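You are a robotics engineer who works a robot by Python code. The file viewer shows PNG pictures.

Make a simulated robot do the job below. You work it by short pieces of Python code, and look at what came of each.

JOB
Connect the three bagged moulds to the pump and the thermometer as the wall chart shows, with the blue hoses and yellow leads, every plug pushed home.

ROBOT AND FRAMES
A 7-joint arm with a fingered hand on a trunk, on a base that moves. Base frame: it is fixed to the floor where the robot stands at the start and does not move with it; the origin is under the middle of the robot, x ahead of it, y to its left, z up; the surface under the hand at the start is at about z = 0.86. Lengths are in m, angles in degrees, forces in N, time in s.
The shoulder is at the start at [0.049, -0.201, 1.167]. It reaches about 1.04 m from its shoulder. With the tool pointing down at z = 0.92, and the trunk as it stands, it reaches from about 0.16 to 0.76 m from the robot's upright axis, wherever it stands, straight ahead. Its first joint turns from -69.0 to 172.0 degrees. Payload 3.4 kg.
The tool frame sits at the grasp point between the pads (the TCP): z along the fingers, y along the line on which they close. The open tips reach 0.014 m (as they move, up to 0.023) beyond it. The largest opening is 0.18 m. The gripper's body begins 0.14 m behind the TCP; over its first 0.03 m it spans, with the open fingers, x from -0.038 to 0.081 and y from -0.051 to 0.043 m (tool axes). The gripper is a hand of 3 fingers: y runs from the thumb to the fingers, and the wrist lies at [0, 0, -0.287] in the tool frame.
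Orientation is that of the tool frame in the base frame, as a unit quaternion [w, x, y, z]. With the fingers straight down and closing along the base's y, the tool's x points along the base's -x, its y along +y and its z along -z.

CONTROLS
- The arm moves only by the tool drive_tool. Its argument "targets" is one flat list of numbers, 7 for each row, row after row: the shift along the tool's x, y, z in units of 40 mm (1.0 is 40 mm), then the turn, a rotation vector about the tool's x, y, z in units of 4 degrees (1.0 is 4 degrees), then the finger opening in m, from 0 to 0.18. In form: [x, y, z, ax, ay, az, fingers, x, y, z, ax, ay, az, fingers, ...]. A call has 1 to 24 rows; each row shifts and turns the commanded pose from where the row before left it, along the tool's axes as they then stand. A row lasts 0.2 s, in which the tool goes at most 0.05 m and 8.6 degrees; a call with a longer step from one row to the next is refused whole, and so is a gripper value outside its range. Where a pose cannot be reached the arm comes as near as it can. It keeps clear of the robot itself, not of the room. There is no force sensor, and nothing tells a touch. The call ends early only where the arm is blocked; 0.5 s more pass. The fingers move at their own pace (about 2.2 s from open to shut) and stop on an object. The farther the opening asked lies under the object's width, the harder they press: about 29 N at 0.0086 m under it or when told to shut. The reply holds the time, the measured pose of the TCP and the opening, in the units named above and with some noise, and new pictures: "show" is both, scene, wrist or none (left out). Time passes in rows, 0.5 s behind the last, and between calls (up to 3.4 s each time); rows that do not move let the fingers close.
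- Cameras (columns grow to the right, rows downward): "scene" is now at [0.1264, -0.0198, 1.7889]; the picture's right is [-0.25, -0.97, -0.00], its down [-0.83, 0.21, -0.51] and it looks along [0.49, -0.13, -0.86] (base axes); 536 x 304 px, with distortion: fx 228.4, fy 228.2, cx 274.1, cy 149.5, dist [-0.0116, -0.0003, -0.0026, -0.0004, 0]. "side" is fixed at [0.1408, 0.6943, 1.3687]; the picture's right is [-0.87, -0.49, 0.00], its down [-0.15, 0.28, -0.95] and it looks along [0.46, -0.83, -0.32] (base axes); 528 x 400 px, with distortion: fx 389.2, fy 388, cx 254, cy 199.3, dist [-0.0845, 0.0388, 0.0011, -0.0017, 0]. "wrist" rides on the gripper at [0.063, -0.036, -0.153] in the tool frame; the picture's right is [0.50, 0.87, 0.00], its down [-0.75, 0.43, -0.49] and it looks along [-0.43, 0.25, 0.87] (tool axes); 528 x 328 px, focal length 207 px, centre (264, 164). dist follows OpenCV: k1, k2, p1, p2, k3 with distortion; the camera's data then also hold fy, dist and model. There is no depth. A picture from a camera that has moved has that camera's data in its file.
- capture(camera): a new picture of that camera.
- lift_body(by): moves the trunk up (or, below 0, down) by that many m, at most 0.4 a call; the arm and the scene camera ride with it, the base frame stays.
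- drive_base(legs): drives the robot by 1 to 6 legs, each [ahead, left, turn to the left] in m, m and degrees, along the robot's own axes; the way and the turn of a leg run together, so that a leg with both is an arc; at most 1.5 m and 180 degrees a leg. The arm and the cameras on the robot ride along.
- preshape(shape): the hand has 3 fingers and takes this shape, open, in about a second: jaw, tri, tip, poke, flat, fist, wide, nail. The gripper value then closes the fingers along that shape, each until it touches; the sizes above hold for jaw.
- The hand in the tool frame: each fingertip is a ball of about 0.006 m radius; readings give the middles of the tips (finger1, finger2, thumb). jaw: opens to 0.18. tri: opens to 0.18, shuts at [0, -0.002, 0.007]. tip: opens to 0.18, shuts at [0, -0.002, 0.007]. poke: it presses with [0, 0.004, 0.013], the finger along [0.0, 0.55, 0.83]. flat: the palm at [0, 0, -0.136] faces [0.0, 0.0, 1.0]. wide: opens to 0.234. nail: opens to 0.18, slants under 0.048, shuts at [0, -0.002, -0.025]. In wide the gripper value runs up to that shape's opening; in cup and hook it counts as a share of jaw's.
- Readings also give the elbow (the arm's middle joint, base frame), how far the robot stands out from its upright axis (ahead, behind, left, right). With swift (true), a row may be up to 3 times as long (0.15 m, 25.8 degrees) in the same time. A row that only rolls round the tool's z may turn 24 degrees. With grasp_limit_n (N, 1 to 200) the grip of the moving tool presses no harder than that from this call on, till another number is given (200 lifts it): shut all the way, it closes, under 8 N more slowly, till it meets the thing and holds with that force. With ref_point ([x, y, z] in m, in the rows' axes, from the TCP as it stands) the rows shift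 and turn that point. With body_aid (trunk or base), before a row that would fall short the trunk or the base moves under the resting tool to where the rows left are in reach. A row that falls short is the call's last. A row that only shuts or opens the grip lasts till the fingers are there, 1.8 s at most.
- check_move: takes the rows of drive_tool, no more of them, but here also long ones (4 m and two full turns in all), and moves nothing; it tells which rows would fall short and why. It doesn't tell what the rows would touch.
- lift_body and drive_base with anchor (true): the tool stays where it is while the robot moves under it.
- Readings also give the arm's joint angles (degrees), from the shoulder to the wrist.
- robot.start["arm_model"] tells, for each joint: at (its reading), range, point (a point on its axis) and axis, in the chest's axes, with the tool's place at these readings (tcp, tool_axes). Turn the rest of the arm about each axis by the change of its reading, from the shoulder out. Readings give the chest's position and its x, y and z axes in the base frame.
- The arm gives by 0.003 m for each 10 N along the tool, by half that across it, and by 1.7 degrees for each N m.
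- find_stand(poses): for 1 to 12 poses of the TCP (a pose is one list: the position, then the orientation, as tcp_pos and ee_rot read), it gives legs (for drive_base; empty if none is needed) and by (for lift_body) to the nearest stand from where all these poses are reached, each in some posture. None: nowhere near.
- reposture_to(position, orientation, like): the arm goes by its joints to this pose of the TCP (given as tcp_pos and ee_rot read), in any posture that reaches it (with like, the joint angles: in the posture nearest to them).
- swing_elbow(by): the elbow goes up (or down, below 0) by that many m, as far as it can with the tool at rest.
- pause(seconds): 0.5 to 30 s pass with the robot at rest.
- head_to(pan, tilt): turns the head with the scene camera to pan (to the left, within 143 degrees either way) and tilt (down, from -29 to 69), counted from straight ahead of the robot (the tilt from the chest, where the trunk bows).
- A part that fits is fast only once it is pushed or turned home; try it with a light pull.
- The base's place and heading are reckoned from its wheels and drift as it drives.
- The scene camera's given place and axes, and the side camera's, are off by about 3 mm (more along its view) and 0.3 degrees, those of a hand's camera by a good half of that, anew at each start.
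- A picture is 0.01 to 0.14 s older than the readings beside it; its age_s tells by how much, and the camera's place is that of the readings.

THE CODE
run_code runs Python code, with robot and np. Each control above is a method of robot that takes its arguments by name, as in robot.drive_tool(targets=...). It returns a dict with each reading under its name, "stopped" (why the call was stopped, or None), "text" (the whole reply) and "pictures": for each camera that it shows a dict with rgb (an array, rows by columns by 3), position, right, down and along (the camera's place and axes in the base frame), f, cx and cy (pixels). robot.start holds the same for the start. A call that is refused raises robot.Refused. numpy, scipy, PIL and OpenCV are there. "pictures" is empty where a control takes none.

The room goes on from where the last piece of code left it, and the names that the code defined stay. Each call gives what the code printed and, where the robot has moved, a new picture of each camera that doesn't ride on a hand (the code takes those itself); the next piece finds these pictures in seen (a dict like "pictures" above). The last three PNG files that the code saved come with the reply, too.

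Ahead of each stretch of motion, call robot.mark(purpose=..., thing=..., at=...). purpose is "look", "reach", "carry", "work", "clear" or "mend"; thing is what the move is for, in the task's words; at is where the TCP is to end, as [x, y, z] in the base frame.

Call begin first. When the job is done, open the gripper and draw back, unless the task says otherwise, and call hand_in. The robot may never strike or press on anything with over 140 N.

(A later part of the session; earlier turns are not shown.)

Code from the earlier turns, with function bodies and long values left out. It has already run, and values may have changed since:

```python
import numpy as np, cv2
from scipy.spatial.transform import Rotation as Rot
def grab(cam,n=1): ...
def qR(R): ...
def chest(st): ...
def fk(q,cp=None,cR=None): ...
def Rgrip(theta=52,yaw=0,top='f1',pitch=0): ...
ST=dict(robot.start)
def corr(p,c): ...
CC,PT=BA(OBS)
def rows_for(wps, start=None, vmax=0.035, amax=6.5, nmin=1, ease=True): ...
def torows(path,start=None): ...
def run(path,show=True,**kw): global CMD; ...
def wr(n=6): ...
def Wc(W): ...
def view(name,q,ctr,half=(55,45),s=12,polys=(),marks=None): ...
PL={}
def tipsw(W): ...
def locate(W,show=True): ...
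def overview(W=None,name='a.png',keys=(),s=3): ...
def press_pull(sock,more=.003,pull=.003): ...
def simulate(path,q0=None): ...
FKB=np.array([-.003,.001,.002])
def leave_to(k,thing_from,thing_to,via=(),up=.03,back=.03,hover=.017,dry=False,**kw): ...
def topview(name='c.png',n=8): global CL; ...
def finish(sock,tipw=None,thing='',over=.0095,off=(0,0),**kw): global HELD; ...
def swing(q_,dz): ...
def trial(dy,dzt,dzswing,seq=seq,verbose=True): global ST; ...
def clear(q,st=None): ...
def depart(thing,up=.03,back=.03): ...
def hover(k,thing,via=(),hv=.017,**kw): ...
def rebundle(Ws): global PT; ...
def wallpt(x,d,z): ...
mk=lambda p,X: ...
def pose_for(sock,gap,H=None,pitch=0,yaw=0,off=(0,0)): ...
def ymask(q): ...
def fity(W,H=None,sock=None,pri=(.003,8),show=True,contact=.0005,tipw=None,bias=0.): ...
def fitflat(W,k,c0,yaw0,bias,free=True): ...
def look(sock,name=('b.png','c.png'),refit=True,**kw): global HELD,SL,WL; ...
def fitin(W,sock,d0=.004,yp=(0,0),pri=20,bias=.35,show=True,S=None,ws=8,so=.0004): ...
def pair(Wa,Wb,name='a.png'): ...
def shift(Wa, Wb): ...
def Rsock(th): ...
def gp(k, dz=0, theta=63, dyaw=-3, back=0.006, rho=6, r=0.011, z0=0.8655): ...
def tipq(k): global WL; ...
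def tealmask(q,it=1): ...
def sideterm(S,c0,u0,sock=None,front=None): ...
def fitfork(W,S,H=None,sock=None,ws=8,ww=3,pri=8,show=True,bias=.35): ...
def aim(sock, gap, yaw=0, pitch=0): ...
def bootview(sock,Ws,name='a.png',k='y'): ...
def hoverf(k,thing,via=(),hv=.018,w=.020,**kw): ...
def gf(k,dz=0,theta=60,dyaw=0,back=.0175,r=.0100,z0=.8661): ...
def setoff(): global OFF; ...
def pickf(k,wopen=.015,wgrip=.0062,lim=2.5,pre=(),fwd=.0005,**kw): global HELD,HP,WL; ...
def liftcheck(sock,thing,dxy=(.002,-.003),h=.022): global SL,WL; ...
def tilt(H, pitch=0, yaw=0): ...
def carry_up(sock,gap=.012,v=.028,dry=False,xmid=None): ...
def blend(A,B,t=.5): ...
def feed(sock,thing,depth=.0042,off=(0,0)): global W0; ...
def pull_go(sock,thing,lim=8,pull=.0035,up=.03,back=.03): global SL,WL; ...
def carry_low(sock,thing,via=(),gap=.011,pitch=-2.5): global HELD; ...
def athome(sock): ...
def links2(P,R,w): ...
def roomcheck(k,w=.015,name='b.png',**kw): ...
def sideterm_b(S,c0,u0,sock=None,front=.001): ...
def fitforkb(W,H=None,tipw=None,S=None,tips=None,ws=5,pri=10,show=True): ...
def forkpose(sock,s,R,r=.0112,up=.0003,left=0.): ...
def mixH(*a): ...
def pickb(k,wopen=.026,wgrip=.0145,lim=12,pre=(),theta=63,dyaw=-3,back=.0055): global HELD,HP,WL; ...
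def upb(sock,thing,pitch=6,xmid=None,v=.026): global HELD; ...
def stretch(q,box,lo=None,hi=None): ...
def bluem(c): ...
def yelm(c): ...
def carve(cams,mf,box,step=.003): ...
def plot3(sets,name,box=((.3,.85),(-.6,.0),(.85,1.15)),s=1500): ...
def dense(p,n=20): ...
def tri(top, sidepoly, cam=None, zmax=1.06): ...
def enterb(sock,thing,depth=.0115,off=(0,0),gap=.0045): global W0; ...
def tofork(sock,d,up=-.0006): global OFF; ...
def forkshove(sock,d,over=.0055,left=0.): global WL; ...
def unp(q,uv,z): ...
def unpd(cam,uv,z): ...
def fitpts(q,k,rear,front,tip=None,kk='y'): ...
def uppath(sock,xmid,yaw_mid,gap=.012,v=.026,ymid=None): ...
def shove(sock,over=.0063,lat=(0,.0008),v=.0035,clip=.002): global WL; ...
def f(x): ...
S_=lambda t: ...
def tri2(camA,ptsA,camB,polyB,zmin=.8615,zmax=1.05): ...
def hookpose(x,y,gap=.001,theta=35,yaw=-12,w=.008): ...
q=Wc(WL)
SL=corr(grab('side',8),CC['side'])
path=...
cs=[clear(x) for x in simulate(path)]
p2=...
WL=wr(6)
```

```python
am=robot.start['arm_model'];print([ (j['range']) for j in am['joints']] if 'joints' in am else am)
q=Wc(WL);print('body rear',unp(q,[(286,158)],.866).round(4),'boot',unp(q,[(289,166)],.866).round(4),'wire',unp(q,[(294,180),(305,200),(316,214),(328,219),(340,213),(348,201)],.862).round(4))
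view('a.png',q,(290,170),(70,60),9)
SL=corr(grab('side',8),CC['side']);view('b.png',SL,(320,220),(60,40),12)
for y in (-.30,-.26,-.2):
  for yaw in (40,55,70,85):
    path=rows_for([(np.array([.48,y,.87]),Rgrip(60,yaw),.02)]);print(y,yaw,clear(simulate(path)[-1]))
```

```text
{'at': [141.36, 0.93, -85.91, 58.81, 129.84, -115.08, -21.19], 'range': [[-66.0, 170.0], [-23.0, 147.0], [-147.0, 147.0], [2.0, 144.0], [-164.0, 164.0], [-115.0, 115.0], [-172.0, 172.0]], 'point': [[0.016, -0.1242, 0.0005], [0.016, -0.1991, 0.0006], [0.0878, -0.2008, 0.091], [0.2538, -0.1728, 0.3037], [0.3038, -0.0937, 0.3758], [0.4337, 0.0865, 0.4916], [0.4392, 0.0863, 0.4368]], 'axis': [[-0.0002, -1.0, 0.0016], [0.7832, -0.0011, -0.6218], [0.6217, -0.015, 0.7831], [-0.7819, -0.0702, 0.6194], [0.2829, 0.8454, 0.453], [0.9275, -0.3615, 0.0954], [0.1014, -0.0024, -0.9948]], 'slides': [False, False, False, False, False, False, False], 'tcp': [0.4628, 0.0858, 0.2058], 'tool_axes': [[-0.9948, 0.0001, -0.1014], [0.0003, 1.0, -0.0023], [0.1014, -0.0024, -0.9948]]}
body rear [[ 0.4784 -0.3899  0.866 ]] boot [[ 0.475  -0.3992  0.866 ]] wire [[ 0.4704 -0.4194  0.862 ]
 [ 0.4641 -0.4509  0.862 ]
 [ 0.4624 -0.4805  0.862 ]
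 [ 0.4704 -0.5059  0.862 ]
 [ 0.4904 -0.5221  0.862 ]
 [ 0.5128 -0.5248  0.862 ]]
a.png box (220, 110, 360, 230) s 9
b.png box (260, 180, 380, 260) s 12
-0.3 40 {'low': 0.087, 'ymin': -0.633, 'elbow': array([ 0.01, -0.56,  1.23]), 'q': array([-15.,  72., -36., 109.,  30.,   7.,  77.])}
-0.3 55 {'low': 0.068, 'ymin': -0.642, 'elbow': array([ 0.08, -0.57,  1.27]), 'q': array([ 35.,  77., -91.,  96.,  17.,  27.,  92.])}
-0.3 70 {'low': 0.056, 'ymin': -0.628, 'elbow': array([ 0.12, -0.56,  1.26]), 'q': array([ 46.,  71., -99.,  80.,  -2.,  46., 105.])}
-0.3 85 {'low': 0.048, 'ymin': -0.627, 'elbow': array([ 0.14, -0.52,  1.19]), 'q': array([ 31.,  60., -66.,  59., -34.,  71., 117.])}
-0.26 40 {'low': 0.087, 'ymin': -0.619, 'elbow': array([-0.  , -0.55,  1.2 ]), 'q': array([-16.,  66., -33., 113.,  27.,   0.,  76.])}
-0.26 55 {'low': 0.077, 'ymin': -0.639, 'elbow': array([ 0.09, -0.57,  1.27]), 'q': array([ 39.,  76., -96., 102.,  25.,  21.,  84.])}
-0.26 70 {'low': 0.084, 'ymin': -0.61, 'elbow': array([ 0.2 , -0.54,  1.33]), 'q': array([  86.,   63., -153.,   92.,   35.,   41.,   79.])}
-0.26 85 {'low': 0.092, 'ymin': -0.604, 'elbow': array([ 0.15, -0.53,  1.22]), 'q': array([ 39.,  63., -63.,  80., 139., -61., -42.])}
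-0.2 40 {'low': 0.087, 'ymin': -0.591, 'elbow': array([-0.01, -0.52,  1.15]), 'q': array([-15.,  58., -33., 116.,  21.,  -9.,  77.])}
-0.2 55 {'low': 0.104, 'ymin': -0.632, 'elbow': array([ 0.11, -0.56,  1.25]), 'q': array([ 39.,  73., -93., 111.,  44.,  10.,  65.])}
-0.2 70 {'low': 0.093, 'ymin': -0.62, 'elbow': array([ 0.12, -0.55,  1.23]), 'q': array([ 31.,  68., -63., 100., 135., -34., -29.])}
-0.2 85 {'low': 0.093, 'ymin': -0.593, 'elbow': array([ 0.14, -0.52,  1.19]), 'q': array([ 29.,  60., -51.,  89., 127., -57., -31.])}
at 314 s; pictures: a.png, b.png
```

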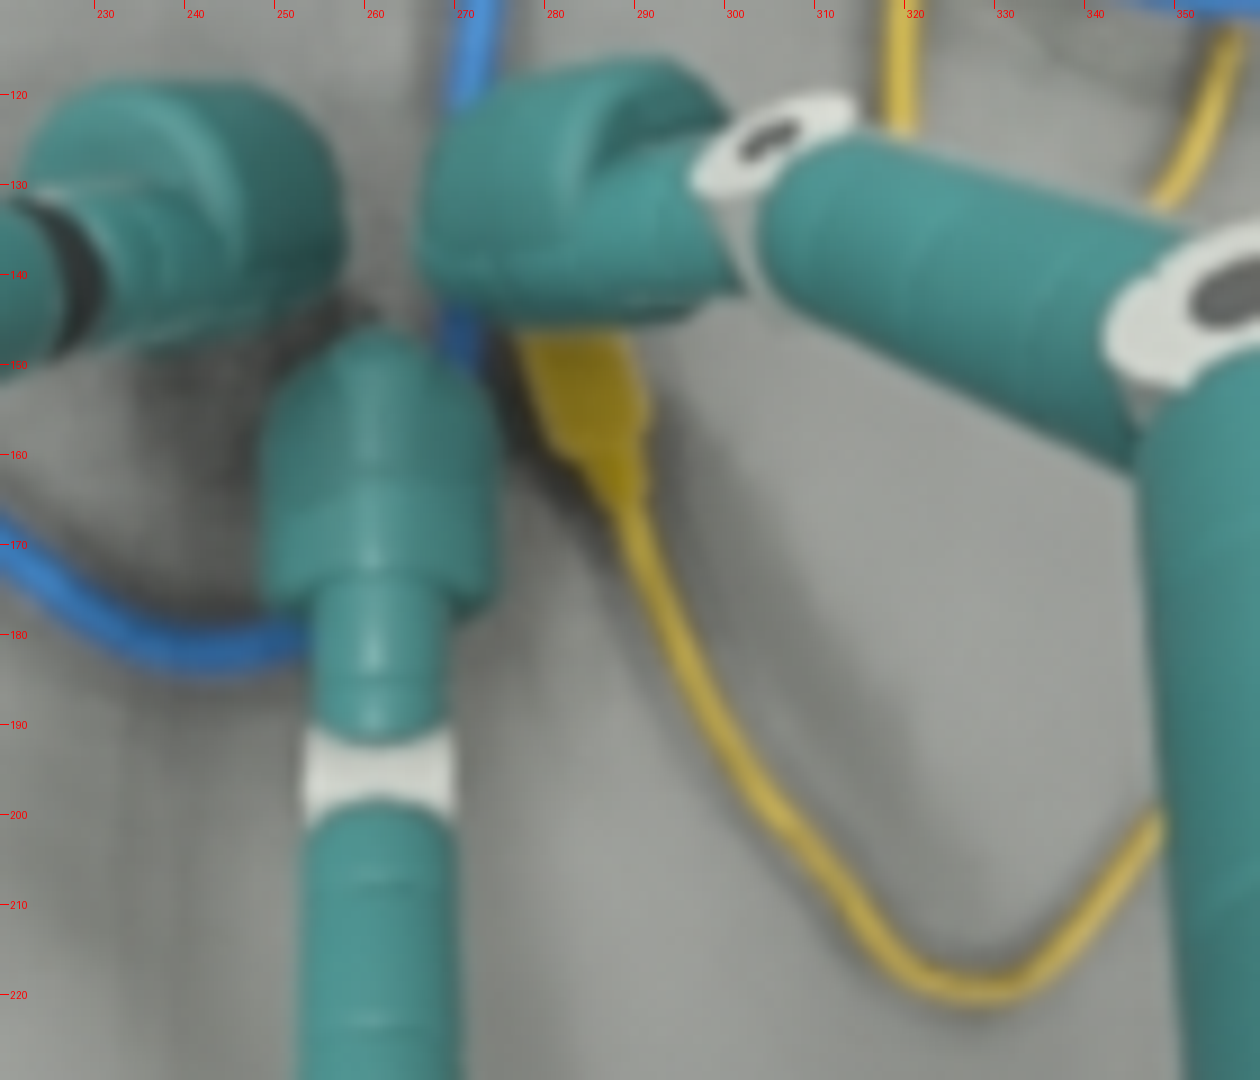

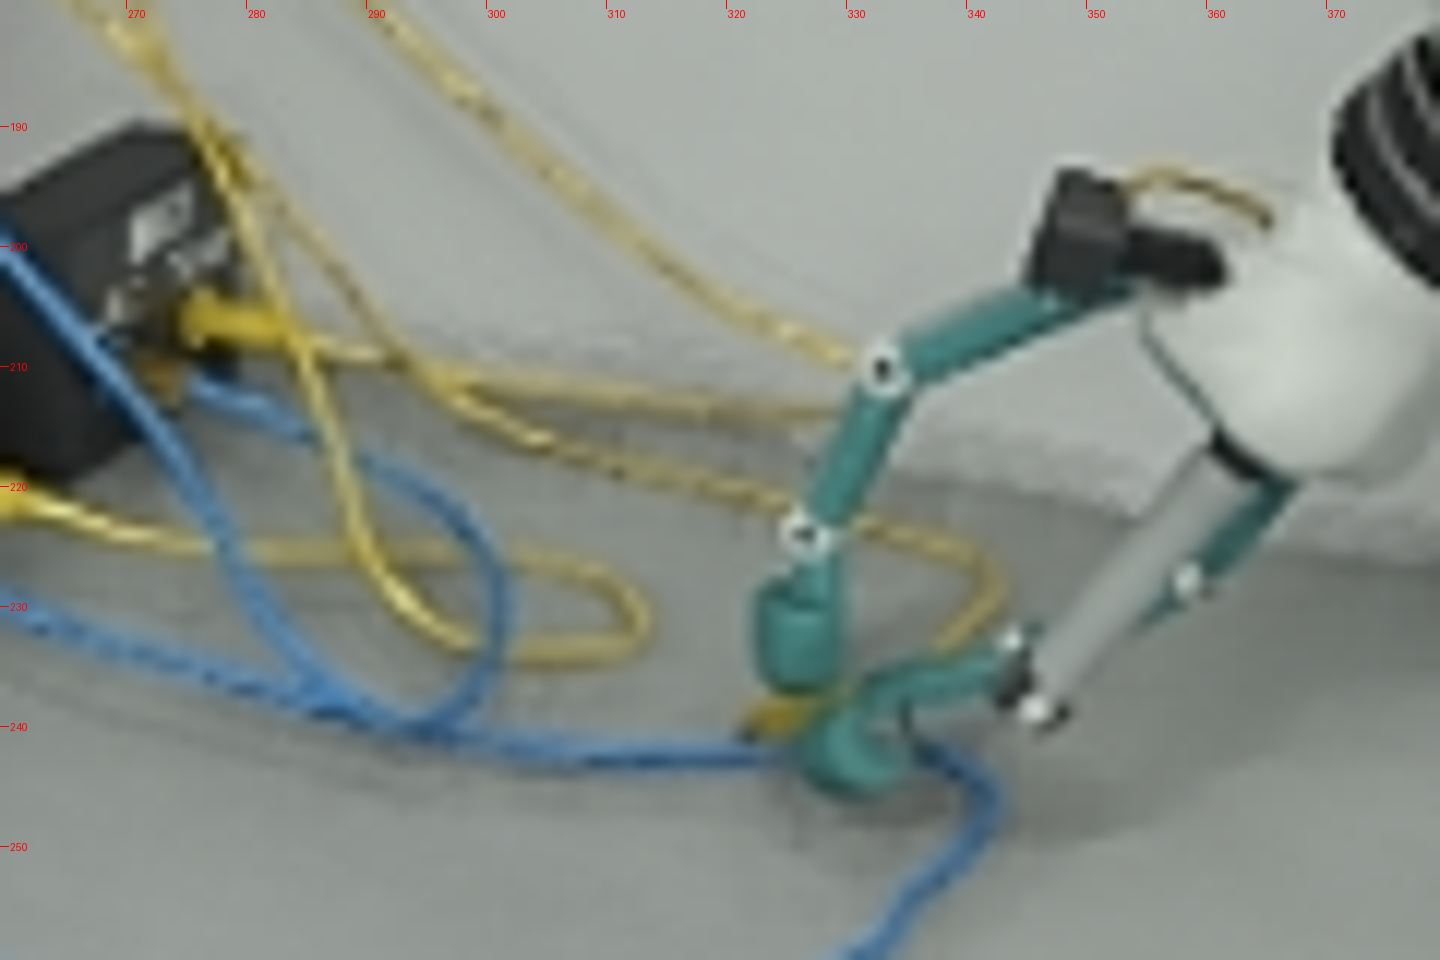

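```python
path=rows_for([hookpose(.454,-.345,.0018,40,-9)+(.008,),hookpose(.43,-.335,.0018,40,-7)+(.013,),hookpose(.385,-.305,.0018,42,-3)+(.02,),hookpose(.345,-.285,.0018,43,0)+(.018,)]);cs=[clear(x) for x in simulate(path)];print(len(path),cs[-1],min(c['ymin'] for c in cs))
robot.mark(purpose='work',thing='slack of the BAG 2 hose (draw it aside)',at=path[-1][0].tolist())
run(path);WL=wr(6);locate(WL);print(tipsw(WL).round(4),clear(ST['joint angles']));overview(name='a.png');topview('c.png')
```

```text
11 {'low': 0.14, 'ymin': -0.478, 'elbow': array([-0.19, -0.41,  1.12]), 'q': array([-46.,  33., -11., 138., -13., -50., 102.])} -0.501
t 316.6 stop None tcp [0.3433, -0.2861, 0.8786] err mm [-0.4 -1.3  3. ] deg [ 0.3 -0.2 -0.1] w 0.0079 
   q [-45.8, 32.5, -10.5, 138.0, -13.2, -49.5, 101.5] elb [-0.1935, -0.4036, 1.1232] tips [[0.0091, 0.005, 0.0071], [-0.0092, 0.0059, 0.0071], [-0.0004, -0.0088, 0.0072]]
fit-cmd mm [-0.6 -1.   2.7] deg [ 0.34 -0.25 -0.06]
[[ 0.3555 -0.2857  0.8803]
 [ 0.3443 -0.2955  0.8697]
 [ 0.3446 -0.2784  0.8699]] {'low': 0.141, 'ymin': -0.476, 'elbow': array([-0.2 , -0.41,  1.12]), 'q': array([-46.,  32., -10., 138., -13., -50., 102.])}
a.png box (0, 0, 528, 328) s 3
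at 317 s; pictures: scene, side, a.png, c.png
```

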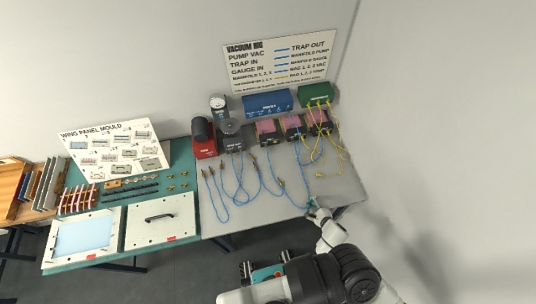

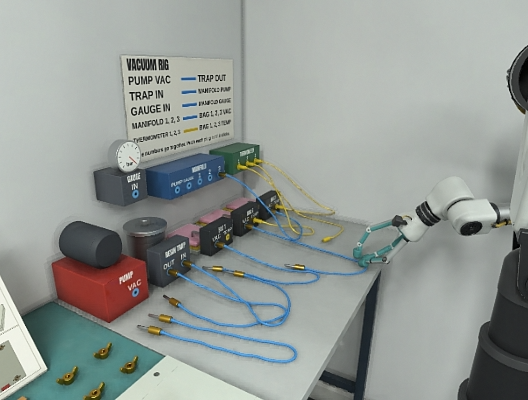

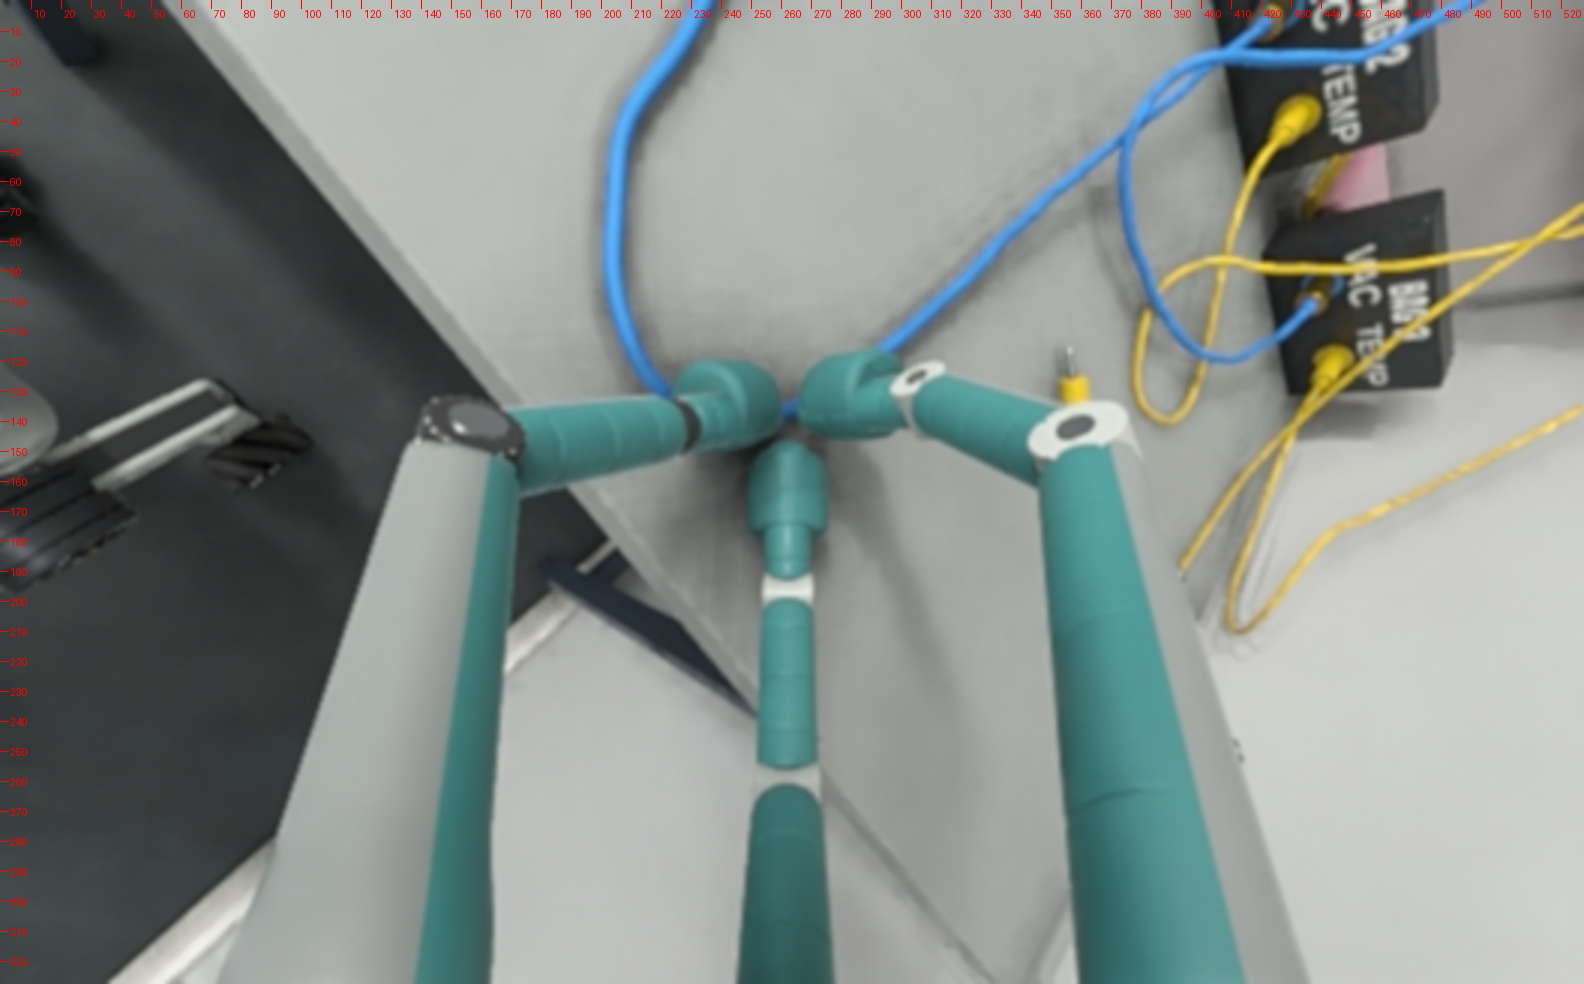

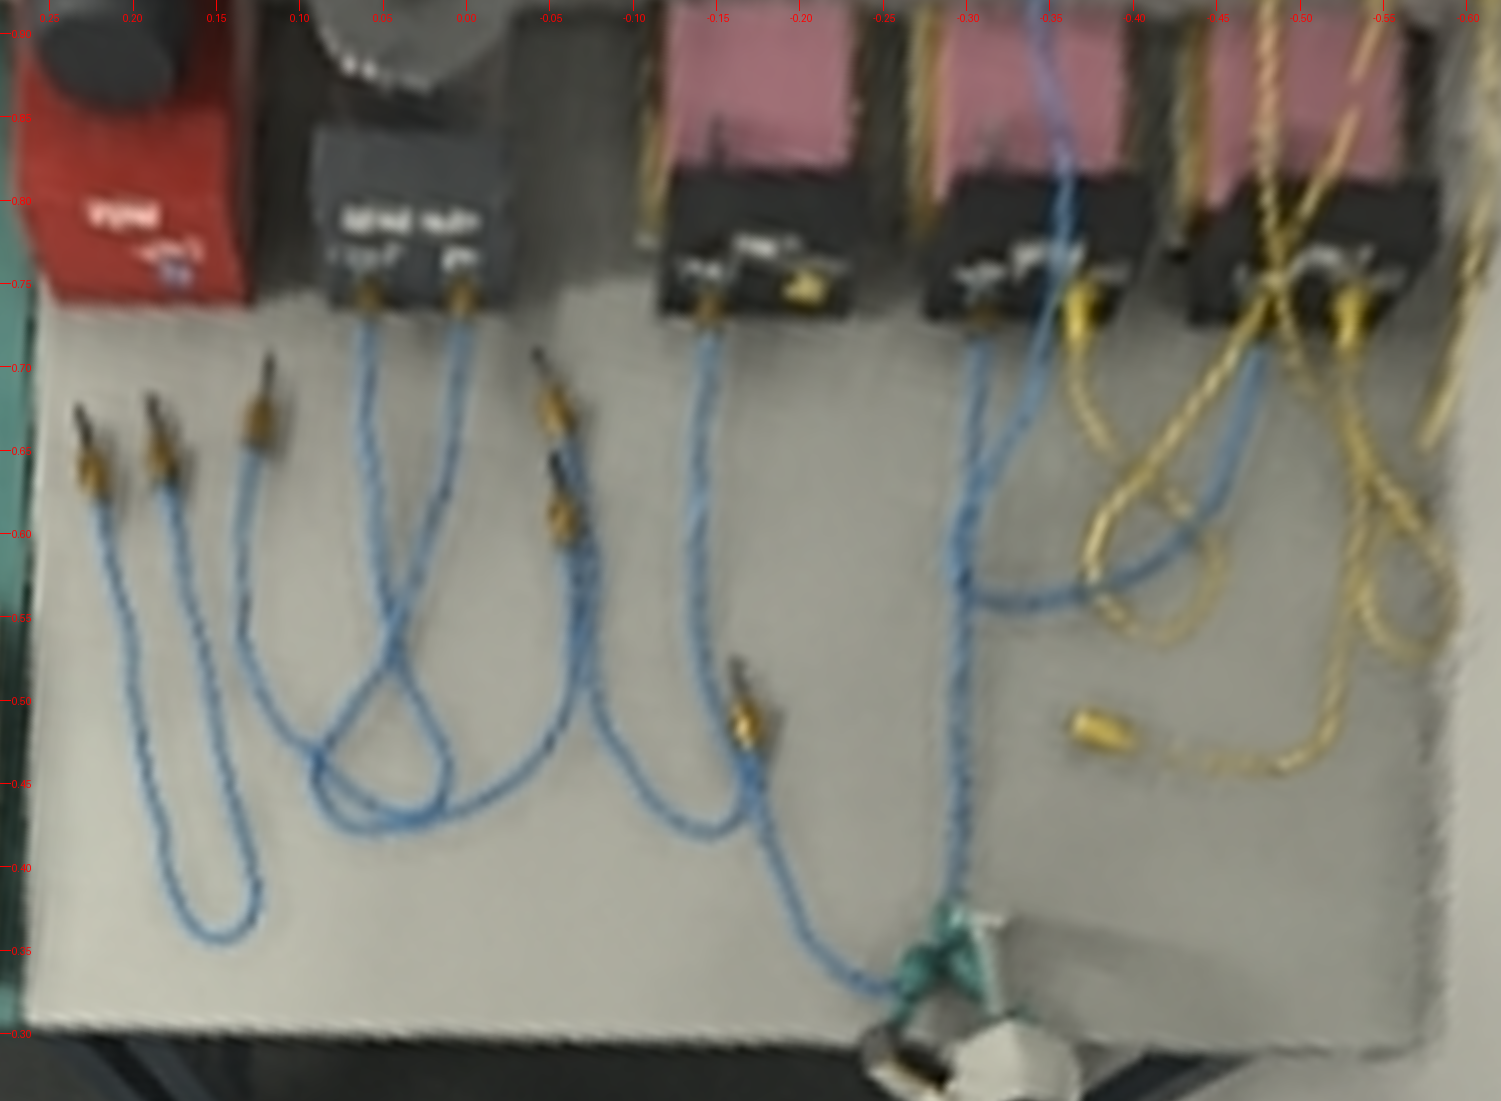

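```python
PL['H0']=(np.array([.483,-.378,.866]),69.)
pre=[hookpose(.347,-.335,.0018,43,0)+(.014,),hookpose(.365,-.330,.02,43,3)+(.013,)]
for th,hy in ((46,25),(46,32),(46,38),(42,38),(42,45)):
    Pg,Rg=gf('H0',dz=.018,theta=th,dyaw=hy-69,back=.019);Pd,_=gf('H0',theta=th,dyaw=hy-69,back=.019)
    path=rows_for(pre+[(Pg+[-.02,0,.012],Rg,.02),(Pg,Rg,.02,.015),(Pd,Rg,.02)]);qs=simulate(path);q_=qs[-1];c_,r_=chest(ST);p,R,pts,ax=fk(q_,c_,r_)
    print(th,hy,clear(q_),'wrist',pts[5].round(3),pts[6].round(3))
```

```text
46 25 {'low': 0.136, 'ymin': -0.644, 'elbow': array([-0.02, -0.57,  1.26]), 'q': array([-34.,  74., -11., 115.,  28., -13.,  90.])} wrist [ 0.284 -0.482  1.076] [ 0.32  -0.466  1.037]
46 32 {'low': 0.142, 'ymin': -0.655, 'elbow': array([ 0.02, -0.59,  1.3 ]), 'q': array([-24.,  83., -25., 112.,  36.,  -4.,  84.])} wrist [ 0.296 -0.505  1.076] [ 0.33  -0.484  1.037]
46 38 {'low': 0.138, 'ymin': -0.658, 'elbow': array([ 0.06, -0.59,  1.33]), 'q': array([-118.,   93.,   64.,  108.,   34.,    6.,   88.])} wrist [ 0.309 -0.523  1.076] [ 0.34  -0.498  1.037]
42 38 {'low': 0.182, 'ymin': -0.658, 'elbow': array([ 0.07, -0.59,  1.34]), 'q': array([-90.,  94.,  42., 114.,  71.,  -5.,  54.])} wrist [ 0.321 -0.513  1.09 ] [ 0.35  -0.491  1.049]
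42 45 {'low': 0.168, 'ymin': -0.656, 'elbow': array([ 0.07, -0.59,  1.34]), 'q': array([-106.,   95.,   67.,  109.,  112.,  -16.,   11.])} wrist [ 0.336 -0.531  1.089] [ 0.362 -0.505  1.049]
at 317 s; pictures: none, as the robot has not moved
```

```python
for th,hy in ((28,55),(28,62),(24,62),(24,69),(20,69)):
    kw=dict(theta=th,dyaw=hy-69,back=-.003,r=.0139,z0=.867)
    Pg,Rg=gf('H0',dz=.018,**kw);Pd,_=gf('H0',**kw)
    path=rows_for(pre+[(Pg+[-.02,0,.012],Rg,.024),(Pg,Rg,.024,.015),(Pd,Rg,.024)]);qs=simulate(path);q_=qs[-1];c_,r_=chest(ST);p,R,pts,ax=fk(q_,c_,r_)
    print(th,hy,clear(q_),'wrist',pts[5].round(3),min(clear(x)['ymin'] for x in qs))
def nullsweep(q0,n=12,step=6):
    c_,r_=chest(ST);p0,R0,_,_=fk(q0,c_,r_);out=[]
    for sg in (1,-1):
        q_=np.array(q0,float);prev=None
        for i in range(n):
            p,Rr,pts,ax=fk(q_,c_,r_);J=np.r_[np.cross(ax,p-pts).T,ax.T];nv=np.linalg.svd(J)[2][-1]
            if prev is None: nv=nv*sg
            elif nv@prev<0: nv=-nv
            prev=nv;q_=q_+nv*step
            for it in range(3):
                p,Rr,pts,ax=fk(q_,c_,r_);J=np.r_[np.cross(ax,p-pts).T,ax.T];e=np.r_[p0-p,Rot.from_matrix(R0@Rr.T).as_rotvec()];q_=q_+np.degrees(J.T@np.linalg.solve(J@J.T+1e-6*np.eye(6),e))
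            out.append((sg*(i+1),clear(q_)))
    return sorted(out,key=lambda t:t[0])
for i,c in nullsweep(np.array(ST['joint angles']),8,10): print(i,c)
```

```text
28 55 {'low': 0.217, 'ymin': -0.634, 'elbow': array([ 0.16, -0.56,  1.39]), 'q': array([-68., 109.,  26., 110., 100., -21.,  27.])} wrist [ 0.405 -0.482  1.131] -0.66
28 62 {'low': 0.214, 'ymin': -0.633, 'elbow': array([ 0.16, -0.56,  1.39]), 'q': array([-73., 109.,  34., 107., 110., -27.,  12.])} wrist [ 0.419 -0.491  1.131] -0.66
24 62 {'low': 0.225, 'ymin': -0.623, 'elbow': array([ 0.18, -0.55,  1.4 ]), 'q': array([-69., 113.,  27., 108., 105., -26.,  20.])} wrist [ 0.428 -0.474  1.14 ] -0.66
24 69 {'low': 0.223, 'ymin': -0.623, 'elbow': array([ 0.18, -0.55,  1.39]), 'q': array([-72., 113.,  34., 105., 111., -32.,   8.])} wrist [ 0.44 -0.48  1.14] -0.66
20 69 {'low': 0.233, 'ymin': -0.612, 'elbow': array([ 0.2 , -0.54,  1.41]), 'q': array([-69., 117.,  28., 107., 106., -30.,  15.])} wrist [ 0.447 -0.462  1.147] -0.66
-8 {'low': 0.176, 'ymin': -0.343, 'elbow': array([-0.18, -0.13,  1.05]), 'q': array([-37., -11.,   9., 142.,   8., -62.,  44.])}
-7 {'low': 0.179, 'ymin': -0.34, 'elbow': array([-0.2 , -0.17,  1.05]), 'q': array([-39.,  -6.,   6., 142.,   6., -60.,  51.])}
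-6 {'low': 0.183, 'ymin': -0.335, 'elbow': array([-0.21, -0.2 ,  1.06]), 'q': array([-41.,  -0.,   3., 141.,   4., -57.,  58.])}
-5 {'low': 0.179, 'ymin': -0.336, 'elbow': array([-0.22, -0.24,  1.06]), 'q': array([-42.,   5.,   1., 141.,   1., -55.,  65.])}
-4 {'low': 0.17, 'ymin': -0.346, 'elbow': array([-0.22, -0.28,  1.07]), 'q': array([-43.,  11.,  -2., 140.,  -1., -54.,  72.])}
-3 {'low': 0.162, 'ymin': -0.38, 'elbow': array([-0.22, -0.31,  1.08]), 'q': array([-44.,  16.,  -4., 140.,  -4., -52.,  79.])}
-2 {'low': 0.154, 'ymin': -0.414, 'elbow': array([-0.21, -0.34,  1.09]), 'q': array([-45.,  22.,  -6., 139.,  -7., -51.,  87.])}
-1 {'low': 0.147, 'ymin': -0.446, 'elbow': array([-0.21, -0.38,  1.1 ]), 'q': array([-45.,  27.,  -8., 139., -10., -50.,  94.])}
1 {'low': 0.136, 'ymin': -0.505, 'elbow': array([-0.18, -0.44,  1.13]), 'q': array([-46.,  38., -13., 137., -16., -49., 109.])}
2 {'low': 0.132, 'ymin': -0.532, 'elbow': array([-0.17, -0.46,  1.15]), 'q': array([-46.,  43., -15., 137., -19., -49., 116.])}
3 {'low': 0.128, 'ymin': -0.557, 'elbow': array([-0.15, -0.49,  1.16]), 'q': array([-45.,  49., -18., 136., -22., -50., 124.])}
4 {'low': 0.126, 'ymin': -0.579, 'elbow': array([-0.12, -0.51,  1.18]), 'q': array([-44.,  54., -21., 136., -25., -50., 131.])}
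5 {'low': 0.124, 'ymin': -0.598, 'elbow': array([-0.1 , -0.53,  1.19]), 'q': array([-42.,  59., -25., 135., -27., -51., 138.])}
6 {'low': 0.124, 'ymin': -0.614, 'elbow': array([-0.08, -0.54,  1.21]), 'q': array([-39.,  64., -29., 135., -29., -52., 144.])}
7 {'low': 0.123, 'ymin': -0.625, 'elbow': array([-0.05, -0.56,  1.22]), 'q': array([-35.,  68., -35., 135., -30., -54., 150.])}
8 {'low': 0.123, 'ymin': -0.633, 'elbow': array([-0.03, -0.56,  1.23]), 'q': array([-30.,  71., -41., 135., -32., -55., 154.])}
at 317 s; pictures: none, as the robot has not moved
```

```python
KW=dict(theta=26,dyaw=-7,back=-.003,r=.0139,z0=.867)
Pg,Rg=gf('H0',dz=.018,**KW);path=rows_for(pre+[(Pg+[-.02,0,.012],Rg,.024),(Pg,Rg,.024,.015)]);qh=simulate(path)[-1]
fam=nullsweep(qh,30,10)
for i,c in fam[::3]: print(i,c)
```

```text
-30 {'low': 0.239, 'ymin': -0.531, 'elbow': array([ 0.39, -0.15,  1.29]), 'q': array([-101.,  192.,  -74.,   88.,  296.,  -92.,  -83.])}
-27 {'low': 0.24, 'ymin': -0.527, 'elbow': array([ 0.4 , -0.19,  1.36]), 'q': array([-88., 186., -56.,  87., 282., -78., -88.])}
-24 {'low': 0.24, 'ymin': -0.526, 'elbow': array([ 0.4 , -0.25,  1.42]), 'q': array([-78., 176., -40.,  87., 268., -63., -89.])}
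-21 {'low': 0.24, 'ymin': -0.529, 'elbow': array([ 0.37, -0.32,  1.47]), 'q': array([-70., 165., -26.,  87., 251., -48., -86.])}
-18 {'low': 0.238, 'ymin': -0.535, 'elbow': array([ 0.34, -0.38,  1.49]), 'q': array([-65., 154., -13.,  89., 232., -36., -78.])}
-15 {'low': 0.236, 'ymin': -0.542, 'elbow': array([ 0.31, -0.43,  1.49]), 'q': array([-62., 145.,  -4.,  92., 212., -27., -64.])}
-12 {'low': 0.234, 'ymin': -0.546, 'elbow': array([ 0.28, -0.46,  1.49]), 'q': array([-60., 138.,   3.,  96., 190., -21., -47.])}
-9 {'low': 0.234, 'ymin': -0.556, 'elbow': array([ 0.26, -0.49,  1.48]), 'q': array([-59., 133.,   7., 101., 168., -18., -29.])}
-6 {'low': 0.234, 'ymin': -0.58, 'elbow': array([ 0.23, -0.51,  1.47]), 'q': array([-58., 127.,  11., 105., 146., -18., -10.])}
-3 {'low': 0.236, 'ymin': -0.607, 'elbow': array([ 0.2 , -0.54,  1.44]), 'q': array([-59., 119.,  16., 108., 123., -21.,   7.])}
1 {'low': 0.238, 'ymin': -0.638, 'elbow': array([ 0.15, -0.57,  1.38]), 'q': array([-72., 107.,  36., 109., 103., -32.,  19.])}
4 {'low': 0.239, 'ymin': -0.645, 'elbow': array([ 0.13, -0.58,  1.35]), 'q': array([-90., 102.,  58., 110.,  97., -39.,  21.])}
7 {'low': 0.239, 'ymin': -0.647, 'elbow': array([ 0.11, -0.58,  1.33]), 'q': array([-109.,  101.,   80.,  110.,   94.,  -43.,   21.])}
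10 {'low': 0.239, 'ymin': -0.647, 'elbow': array([ 0.1 , -0.58,  1.31]), 'q': array([-129.,  101.,  103.,  110.,   91.,  -47.,   22.])}
13 {'low': 0.239, 'ymin': -0.645, 'elbow': array([ 0.09, -0.57,  1.28]), 'q': array([-148.,  103.,  125.,  110.,   88.,  -52.,   22.])}
16 {'low': 0.239, 'ymin': -0.637, 'elbow': array([ 0.08, -0.57,  1.25]), 'q': array([-165.,  108.,  147.,  110.,   84.,  -59.,   21.])}
19 {'low': 0.238, 'ymin': -0.609, 'elbow': array([ 0.06, -0.54,  1.18]), 'q': array([-177.,  119.,  167.,  109.,   77.,  -72.,   19.])}
22 {'low': 0.237, 'ymin': -0.547, 'elbow': array([ 0.06, -0.48,  1.1 ]), 'q': array([-178.,  135.,  181.,  109.,   66.,  -88.,   13.])}
25 {'low': 0.236, 'ymin': -0.543, 'elbow': array([ 0.09, -0.39,  1.04]), 'q': array([-174.,  151.,  192.,  108.,   54., -104.,    5.])}
28 {'low': 0.235, 'ymin': -0.543, 'elbow': array([ 0.13, -0.31,  1.02]), 'q': array([-167.,  166.,  202.,  105.,   38., -116.,   -7.])}
at 317 s; pictures: none, as the robot has not moved
```

```python
def simel(path,ey,q0=None):
    q_=np.array(ST['joint angles'] if q0 is None else q0,float);c_,r_=chest(ST);out=[];e0=fk(q_,c_,r_)[2][3][1]
    for n,(P,R,w) in enumerate(path):
        tgt=e0+(ey-e0)*min(1,(n+1)/6)
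        for it in range(6):
            p,Rr,pts,ax=fk(q_,c_,r_);J=np.r_[np.cross(ax,p-pts).T,ax.T];Je=np.cross(ax,pts[3]-pts).T[1]*[1,1,1,0,0,0,0];J=np.r_[J,[Je]]
            e=np.r_[P+FKB-p,Rot.from_matrix(R@Rr.T).as_rotvec(),tgt-pts[3][1]];q_=q_+np.degrees(J.T@np.linalg.solve(J@J.T+1e-6*np.eye(7),e))
        out.append(q_.copy())
    return out
for ey in (-.30,-.36,-.42):
    qs=simel(path,ey);print(ey,clear(qs[-1]),np.abs(np.diff(qs,axis=0)).max().round())
    Pd,_=gf('H0',**KW);p2=rows_for([(Pd,Rg,.012),(Pd+[0,-.005,0],Rgrip(50,-8),.012),(Pd,Rgrip(60,-8),.012)],start=path[-1]);q2=simulate(p2,qs[-1]);print('   after turn',clear(q2[-1]),min(clear(x)['ymin'] for x in q2))
```

```text
-0.3 {'low': 0.234, 'ymin': -0.543, 'elbow': array([ 0.14, -0.3 ,  1.01]), 'q': array([  14.,   13.,   23.,  105.,   36., -117.,   -9.])} 9.0
   after turn {'low': 0.097, 'ymin': -0.4, 'elbow': array([ 0.03, -0.04,  1.02]), 'q': array([ -3., -29.,  40., 124.,  22., -57.,  11.])} -0.544
-0.36 {'low': 0.235, 'ymin': -0.543, 'elbow': array([ 0.1 , -0.36,  1.03]), 'q': array([   9.,   23.,   16.,  107.,   48., -109.,    0.])} 10.0
   after turn {'low': 0.1, 'ymin': -0.401, 'elbow': array([-0.03, -0.09,  1.01]), 'q': array([-11., -20.,  29., 124.,  19., -51.,  24.])} -0.543
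-0.42 {'low': 0.236, 'ymin': -0.543, 'elbow': array([ 0.08, -0.42,  1.05]), 'q': array([   5.,   33.,    9.,  108.,   58., -100.,    8.])} 12.0
   after turn {'low': 0.105, 'ymin': -0.398, 'elbow': array([-0.07, -0.14,  1.  ]), 'q': array([-18., -12.,  20., 123.,  15., -45.,  38.])} -0.543
at 317 s; pictures: none, as the robot has not moved
```

```python
P1,R1,_=hookpose(.385,-.335,.052,40,5)
path=rows_for([hookpose(.347,-.335,.0018,43,0)+(.014,),hookpose(.364,-.332,.018,43,1)+(.012,),(P1,R1,.024,.022)]);cs=[clear(x) for x in simulate(path)];print(len(path),cs[-1],min(c['ymin'] for c in cs))
robot.mark(purpose='work',thing='slack of the BAG 2 hose (draw it aside)',at=P1.tolist())
run(path);WL=wr(6);locate(WL);print(tipsw(WL).round(4),clear(ST['joint angles']));overview(name='a.png');topview('c.png')
```

```text
9 {'low': 0.202, 'ymin': -0.575, 'elbow': array([-0.13, -0.51,  1.18]), 'q': array([-45.,  51.,   1., 142.,   8., -53., 102.])} -0.575
t 319.1 stop None tcp [0.3834, -0.334, 0.9277] err mm [-0.7  0.9  1.8] deg [ 0.  -0.1  0.1] w 0.0252 
   q [-45.7, 52.0, 0.8, 141.9, 7.6, -52.3, 103.4] elb [-0.1285, -0.503, 1.1829] tips [[0.0154, 0.0095, 0.0072], [-0.0161, 0.0093, 0.0069], [-0.0008, -0.0184, 0.0071]]
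fit-cmd mm [-0.4  0.9  1.8] deg [ 0.04 -0.12  0.12]
[[ 0.4021 -0.3329  0.9339]
 [ 0.3825 -0.3503  0.9164]
 [ 0.3793 -0.3188  0.9159]] {'low': 0.201, 'ymin': -0.577, 'elbow': array([-0.13, -0.51,  1.18]), 'q': array([-46.,  52.,   1., 142.,   8., -52., 103.])}
a.png box (0, 0, 528, 328) s 3
at 319 s; pictures: scene, side, a.png, c.png
```

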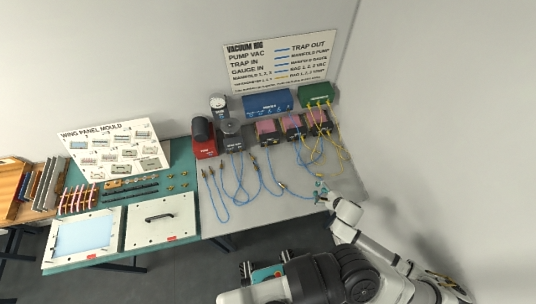

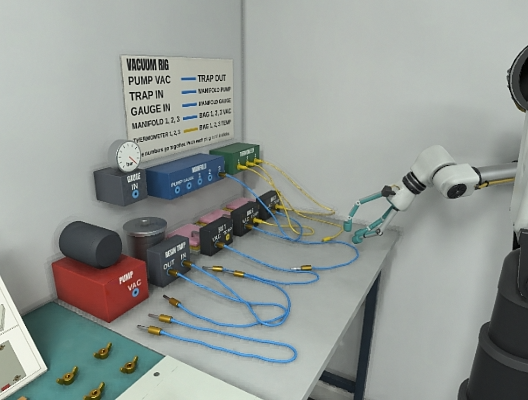

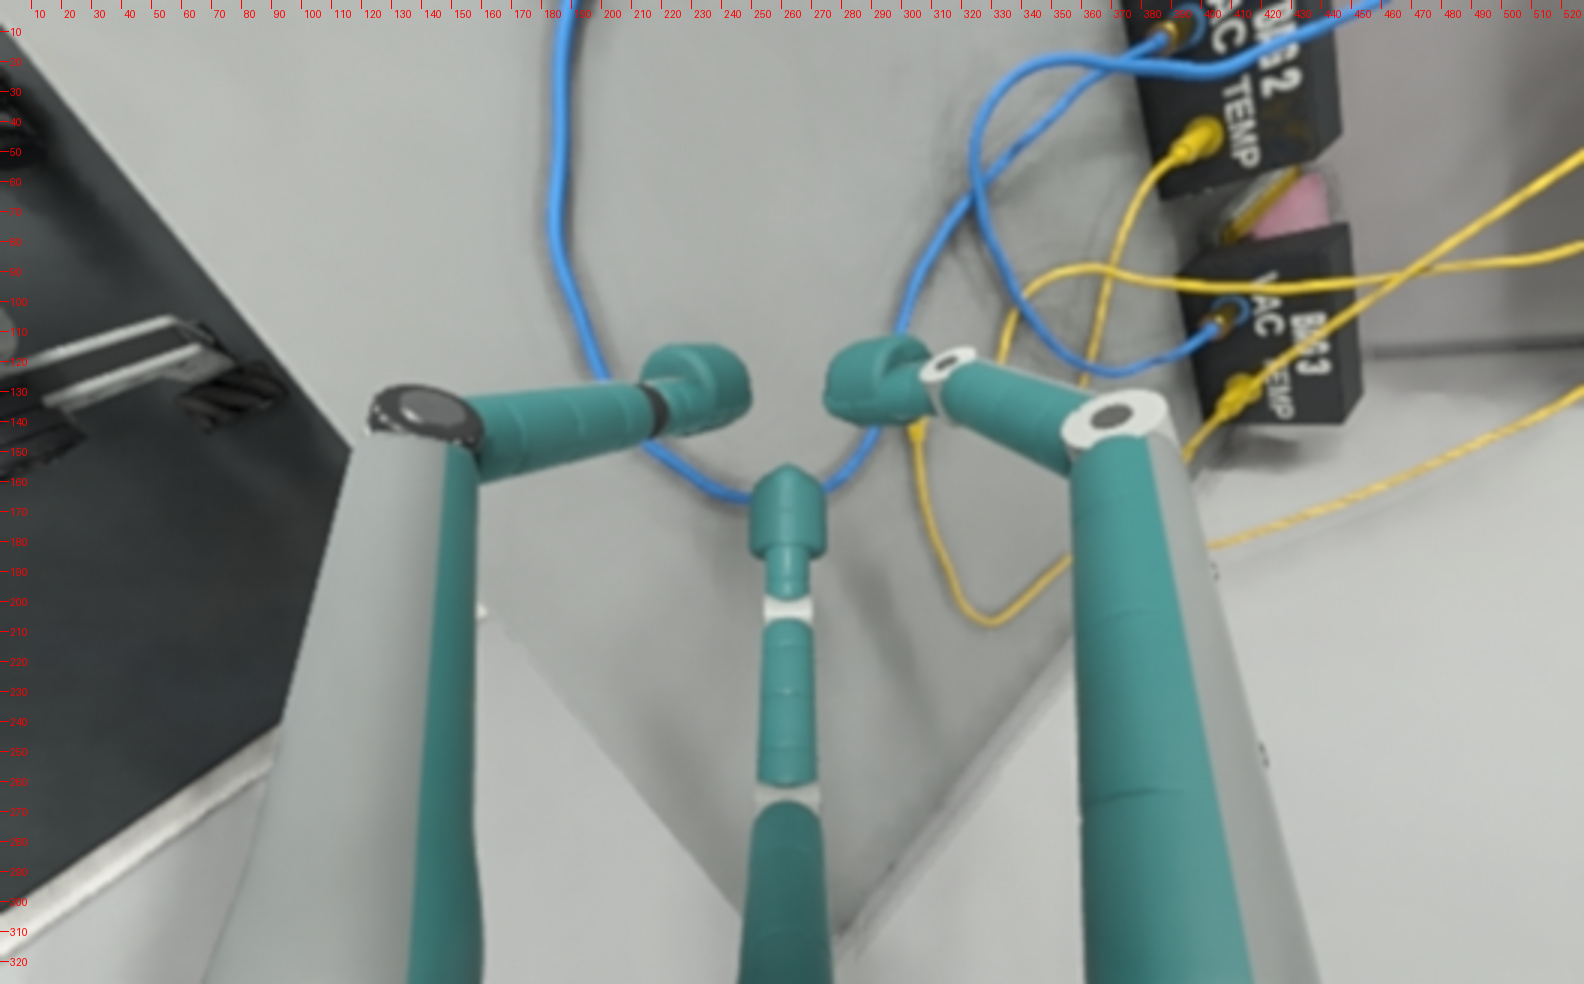

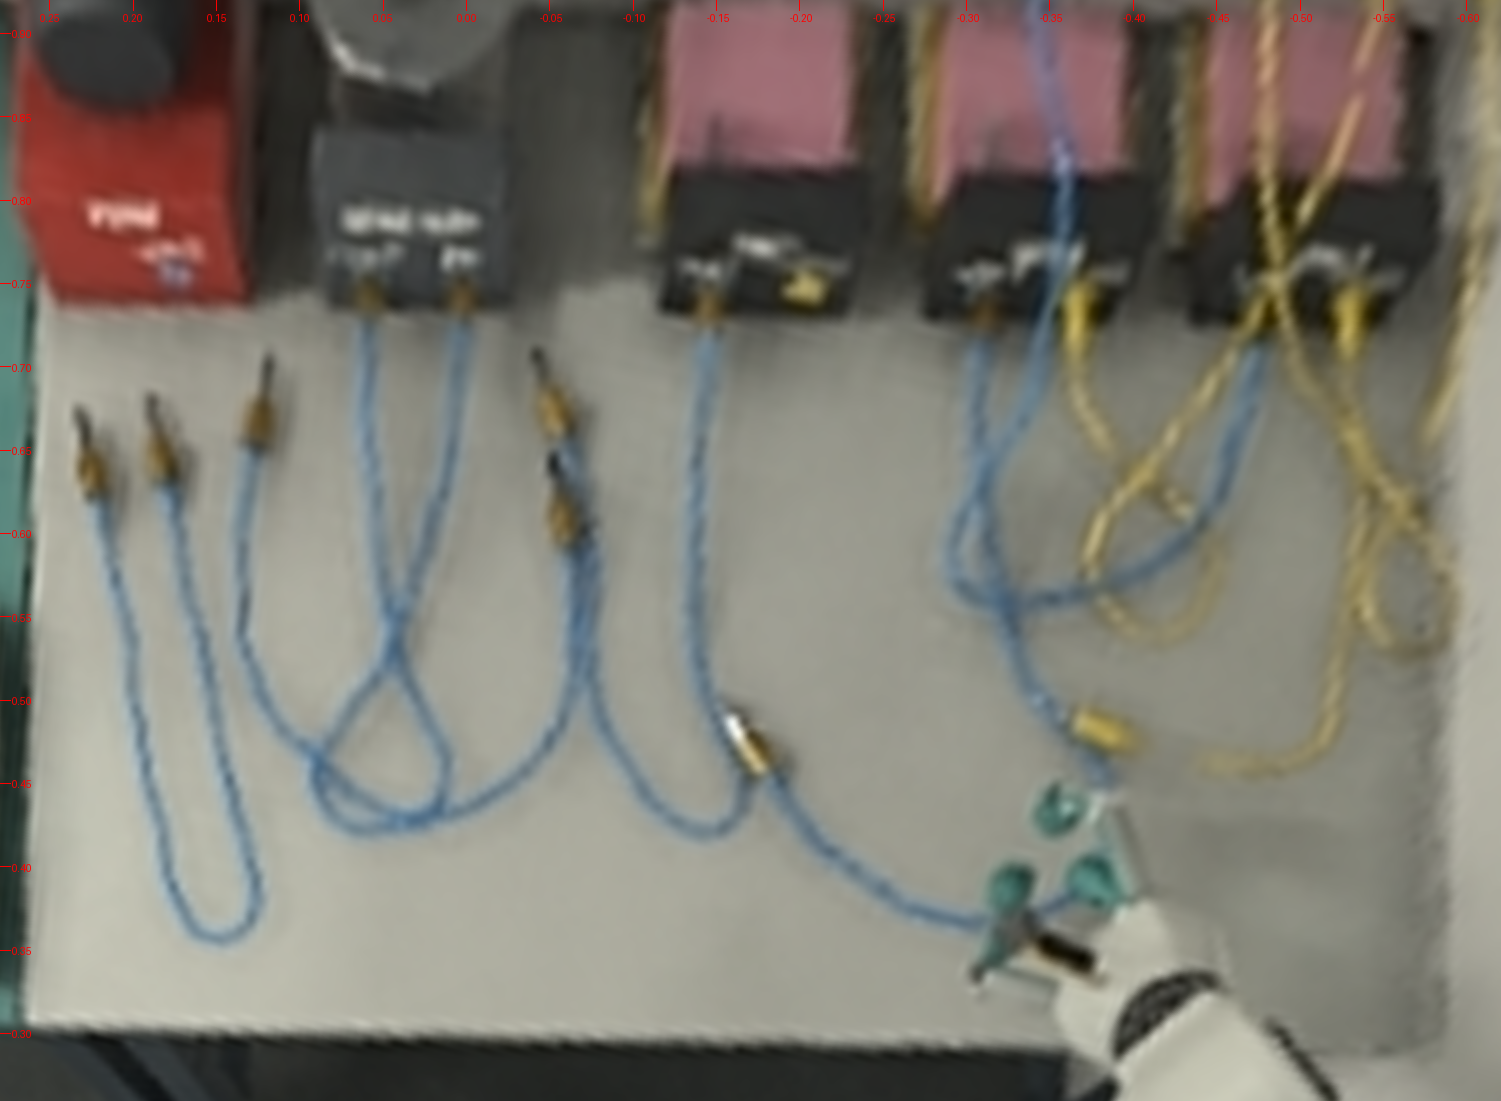

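```python
def safe(path,q0=None,lim=-.560):
    qs=simulate(path,q0);cs=[clear(x) for x in qs];y=min(c['ymin'] for c in cs);lo=min(c['low'] for c in cs);print('pred',cs[-1],'min y',y,'low',lo);return y>lim and lo>.015
KW=dict(theta=30,dyaw=-14,back=.0015,r=.0139,z0=.8665)
Ph,Rh=gf('H0',dz=.032,**{**KW,'back':.010})
pth=rows_for([(Ph,Rh,.024)],nmin=12);q0=np.array(ST['joint angles']);c_,r_=chest(ST)
for ey in (-.40,-.44):
    q1=simel(pth,ey)[-1];print(ey,clear(q1))
    for t in np.linspace(0,1,7):
        q_=q0+(q1-q0)*t;p,R,_,_=fk(q_,c_,r_);tp=p-FKB+np.array(ST['fingertips'])@R.T;print('  ',round(t,2),(p-FKB).round(3),'tipz',tp[:,2].min().round(3),clear(q_)['ymin'])
    Pd,Rd=gf('H0',**KW);Rs=Rgrip(45,20);Ps=np.array([.52,-.257,.876])
    p2=rows_for([(Pd,Rd,.012),(Pd+[0,0,.015],Rd,.012),(Ps+[0,0,.015],Rs,.012),(Ps,Rs,.012),(Ps,Rgrip(60,45),.02)],start=[Ph,Rh,.024]);safe(p2,q1);print([clear(x)['elbow'][1] for x in simulate(p2,q1)])
```

```text
-0.4 {'low': 0.239, 'ymin': -0.563, 'elbow': array([ 0.06, -0.4 ,  1.04]), 'q': array([   3.,   29.,   17.,  110.,   57., -101.,   10.])}
   0.0 [ 0.383 -0.334  0.927] tipz 0.915 -0.577
   0.17 [ 0.405 -0.391  0.91 ] tipz 0.897 -0.561
   0.33 [ 0.42  -0.429  0.897] tipz 0.883 -0.545
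   0.5 [ 0.432 -0.447  0.886] tipz 0.873 -0.528
   0.67 [ 0.445 -0.443  0.882] tipz 0.87 -0.517
   0.83 [ 0.462 -0.421  0.888] tipz 0.877 -0.541
   1.0 [ 0.481 -0.385  0.907] tipz 0.896 -0.563
pred {'low': 0.097, 'ymin': -0.496, 'elbow': array([-0.01, -0.31,  1.  ]), 'q': array([ -8.,  15.,  17., 111.,  67., -71.,   3.])} min y -0.559 low 0.097
[np.float64(-0.4), np.float64(-0.39), np.float64(-0.37), np.float64(-0.35), np.float64(-0.32), np.float64(-0.29), np.float64(-0.26), np.float64(-0.22), np.float64(-0.22), np.float64(-0.24), np.float64(-0.26), np.float64(-0.28), np.float64(-0.3), np.float64(-0.31)]
-0.44 {'low': 0.24, 'ymin': -0.563, 'elbow': array([ 0.04, -0.44,  1.06]), 'q': array([ -1.,  37.,  12., 111.,  63., -93.,  14.])}
   0.0 [ 0.383 -0.334  0.927] tipz 0.915 -0.577
   0.17 [ 0.402 -0.381  0.906] tipz 0.893 -0.567
   0.33 [ 0.417 -0.414  0.89 ] tipz 0.877 -0.556
   0.5 [ 0.431 -0.429  0.88 ] tipz 0.867 -0.545
   0.67 [ 0.446 -0.428  0.878] tipz 0.866 -0.534
   0.83 [ 0.462 -0.412  0.886] tipz 0.875 -0.54
   1.0 [ 0.481 -0.385  0.907] tipz 0.896 -0.563
pred {'low': 0.097, 'ymin': -0.496, 'elbow': array([-0.02, -0.36,  1.02]), 'q': array([-11.,  24.,  11., 111.,  71., -61.,   7.])} min y -0.559 low 0.097
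[np.float64(-0.43), np.float64(-0.43), np.float64(-0.41), np.float64(-0.39), np.float64(-0.37), np.float64(-0.34), np.float64(-0.31), np.float64(-0.27), np.float64(-0.27), np.float64(-0.29), np.float64(-0.31), np.float64(-0.34), np.float64(-0.36), np.float64(-0.36)]
at 319 s; pictures: none, as the robot has not moved
```

```python
KW=dict(theta=30,dyaw=-19,back=.0015,r=.0139,z0=.8665)
Ph,Rh=gf('H0',dz=.018,**{**KW,'back':.009});pth=rows_for([(Ph+[-.015,0,.015],Rh,.024),(Ph,Rh,.024,.015)])
for i,c in nullsweep(q0,16,10):
    if abs(i)%3==0 and c['elbow'][1]>-.45 and c['elbow'][2]<1.2:
        qs=simulate(pth,c['q']);print(i,c['elbow'],c['q'],'->',clear(qs[-1]),min(clear(x)['ymin'] for x in qs))
```

```text
-15 [ 0.05 -0.04  1.02] [  2. -28.  41. 142.   9. -99.  10.] -> {'low': 0.223, 'ymin': -0.556, 'elbow': array([ 0.14, -0.26,  1.01]), 'q': array([  15.,    5.,   33.,  107.,   29., -116.,   -8.])} -0.556
-12 [-0.04 -0.11  1.  ] [-12. -16.  28. 143.  15. -92.  27.] -> {'low': 0.225, 'ymin': -0.554, 'elbow': array([ 0.09, -0.33,  1.01]), 'q': array([   7.,   17.,   23.,  110.,   44., -107.,    5.])} -0.554
-9 [-0.11 -0.21  1.  ] [-24.  -0.  18. 144.  19. -82.  45.] -> {'low': 0.227, 'ymin': -0.554, 'elbow': array([ 0.04, -0.42,  1.05]), 'q': array([ -1.,  32.,  14., 111.,  57., -93.,  16.])} -0.554
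-6 [-0.15 -0.32  1.04] [-32.  17.  10. 144.  19. -71.  63.] -> {'low': 0.228, 'ymin': -0.573, 'elbow': array([ 0.02, -0.5 ,  1.12]), 'q': array([ -7.,  51.,   3., 112.,  69., -75.,  25.])} -0.578
-3 [-0.16 -0.43  1.11] [-39.  35.   5. 143.  15. -61.  83.] -> {'low': 0.23, 'ymin': -0.636, 'elbow': array([ 0.04, -0.57,  1.24]), 'q': array([ -5.,  72., -15., 113.,  79., -53.,  31.])} -0.646
at 319 s; pictures: none, as the robot has not moved
```

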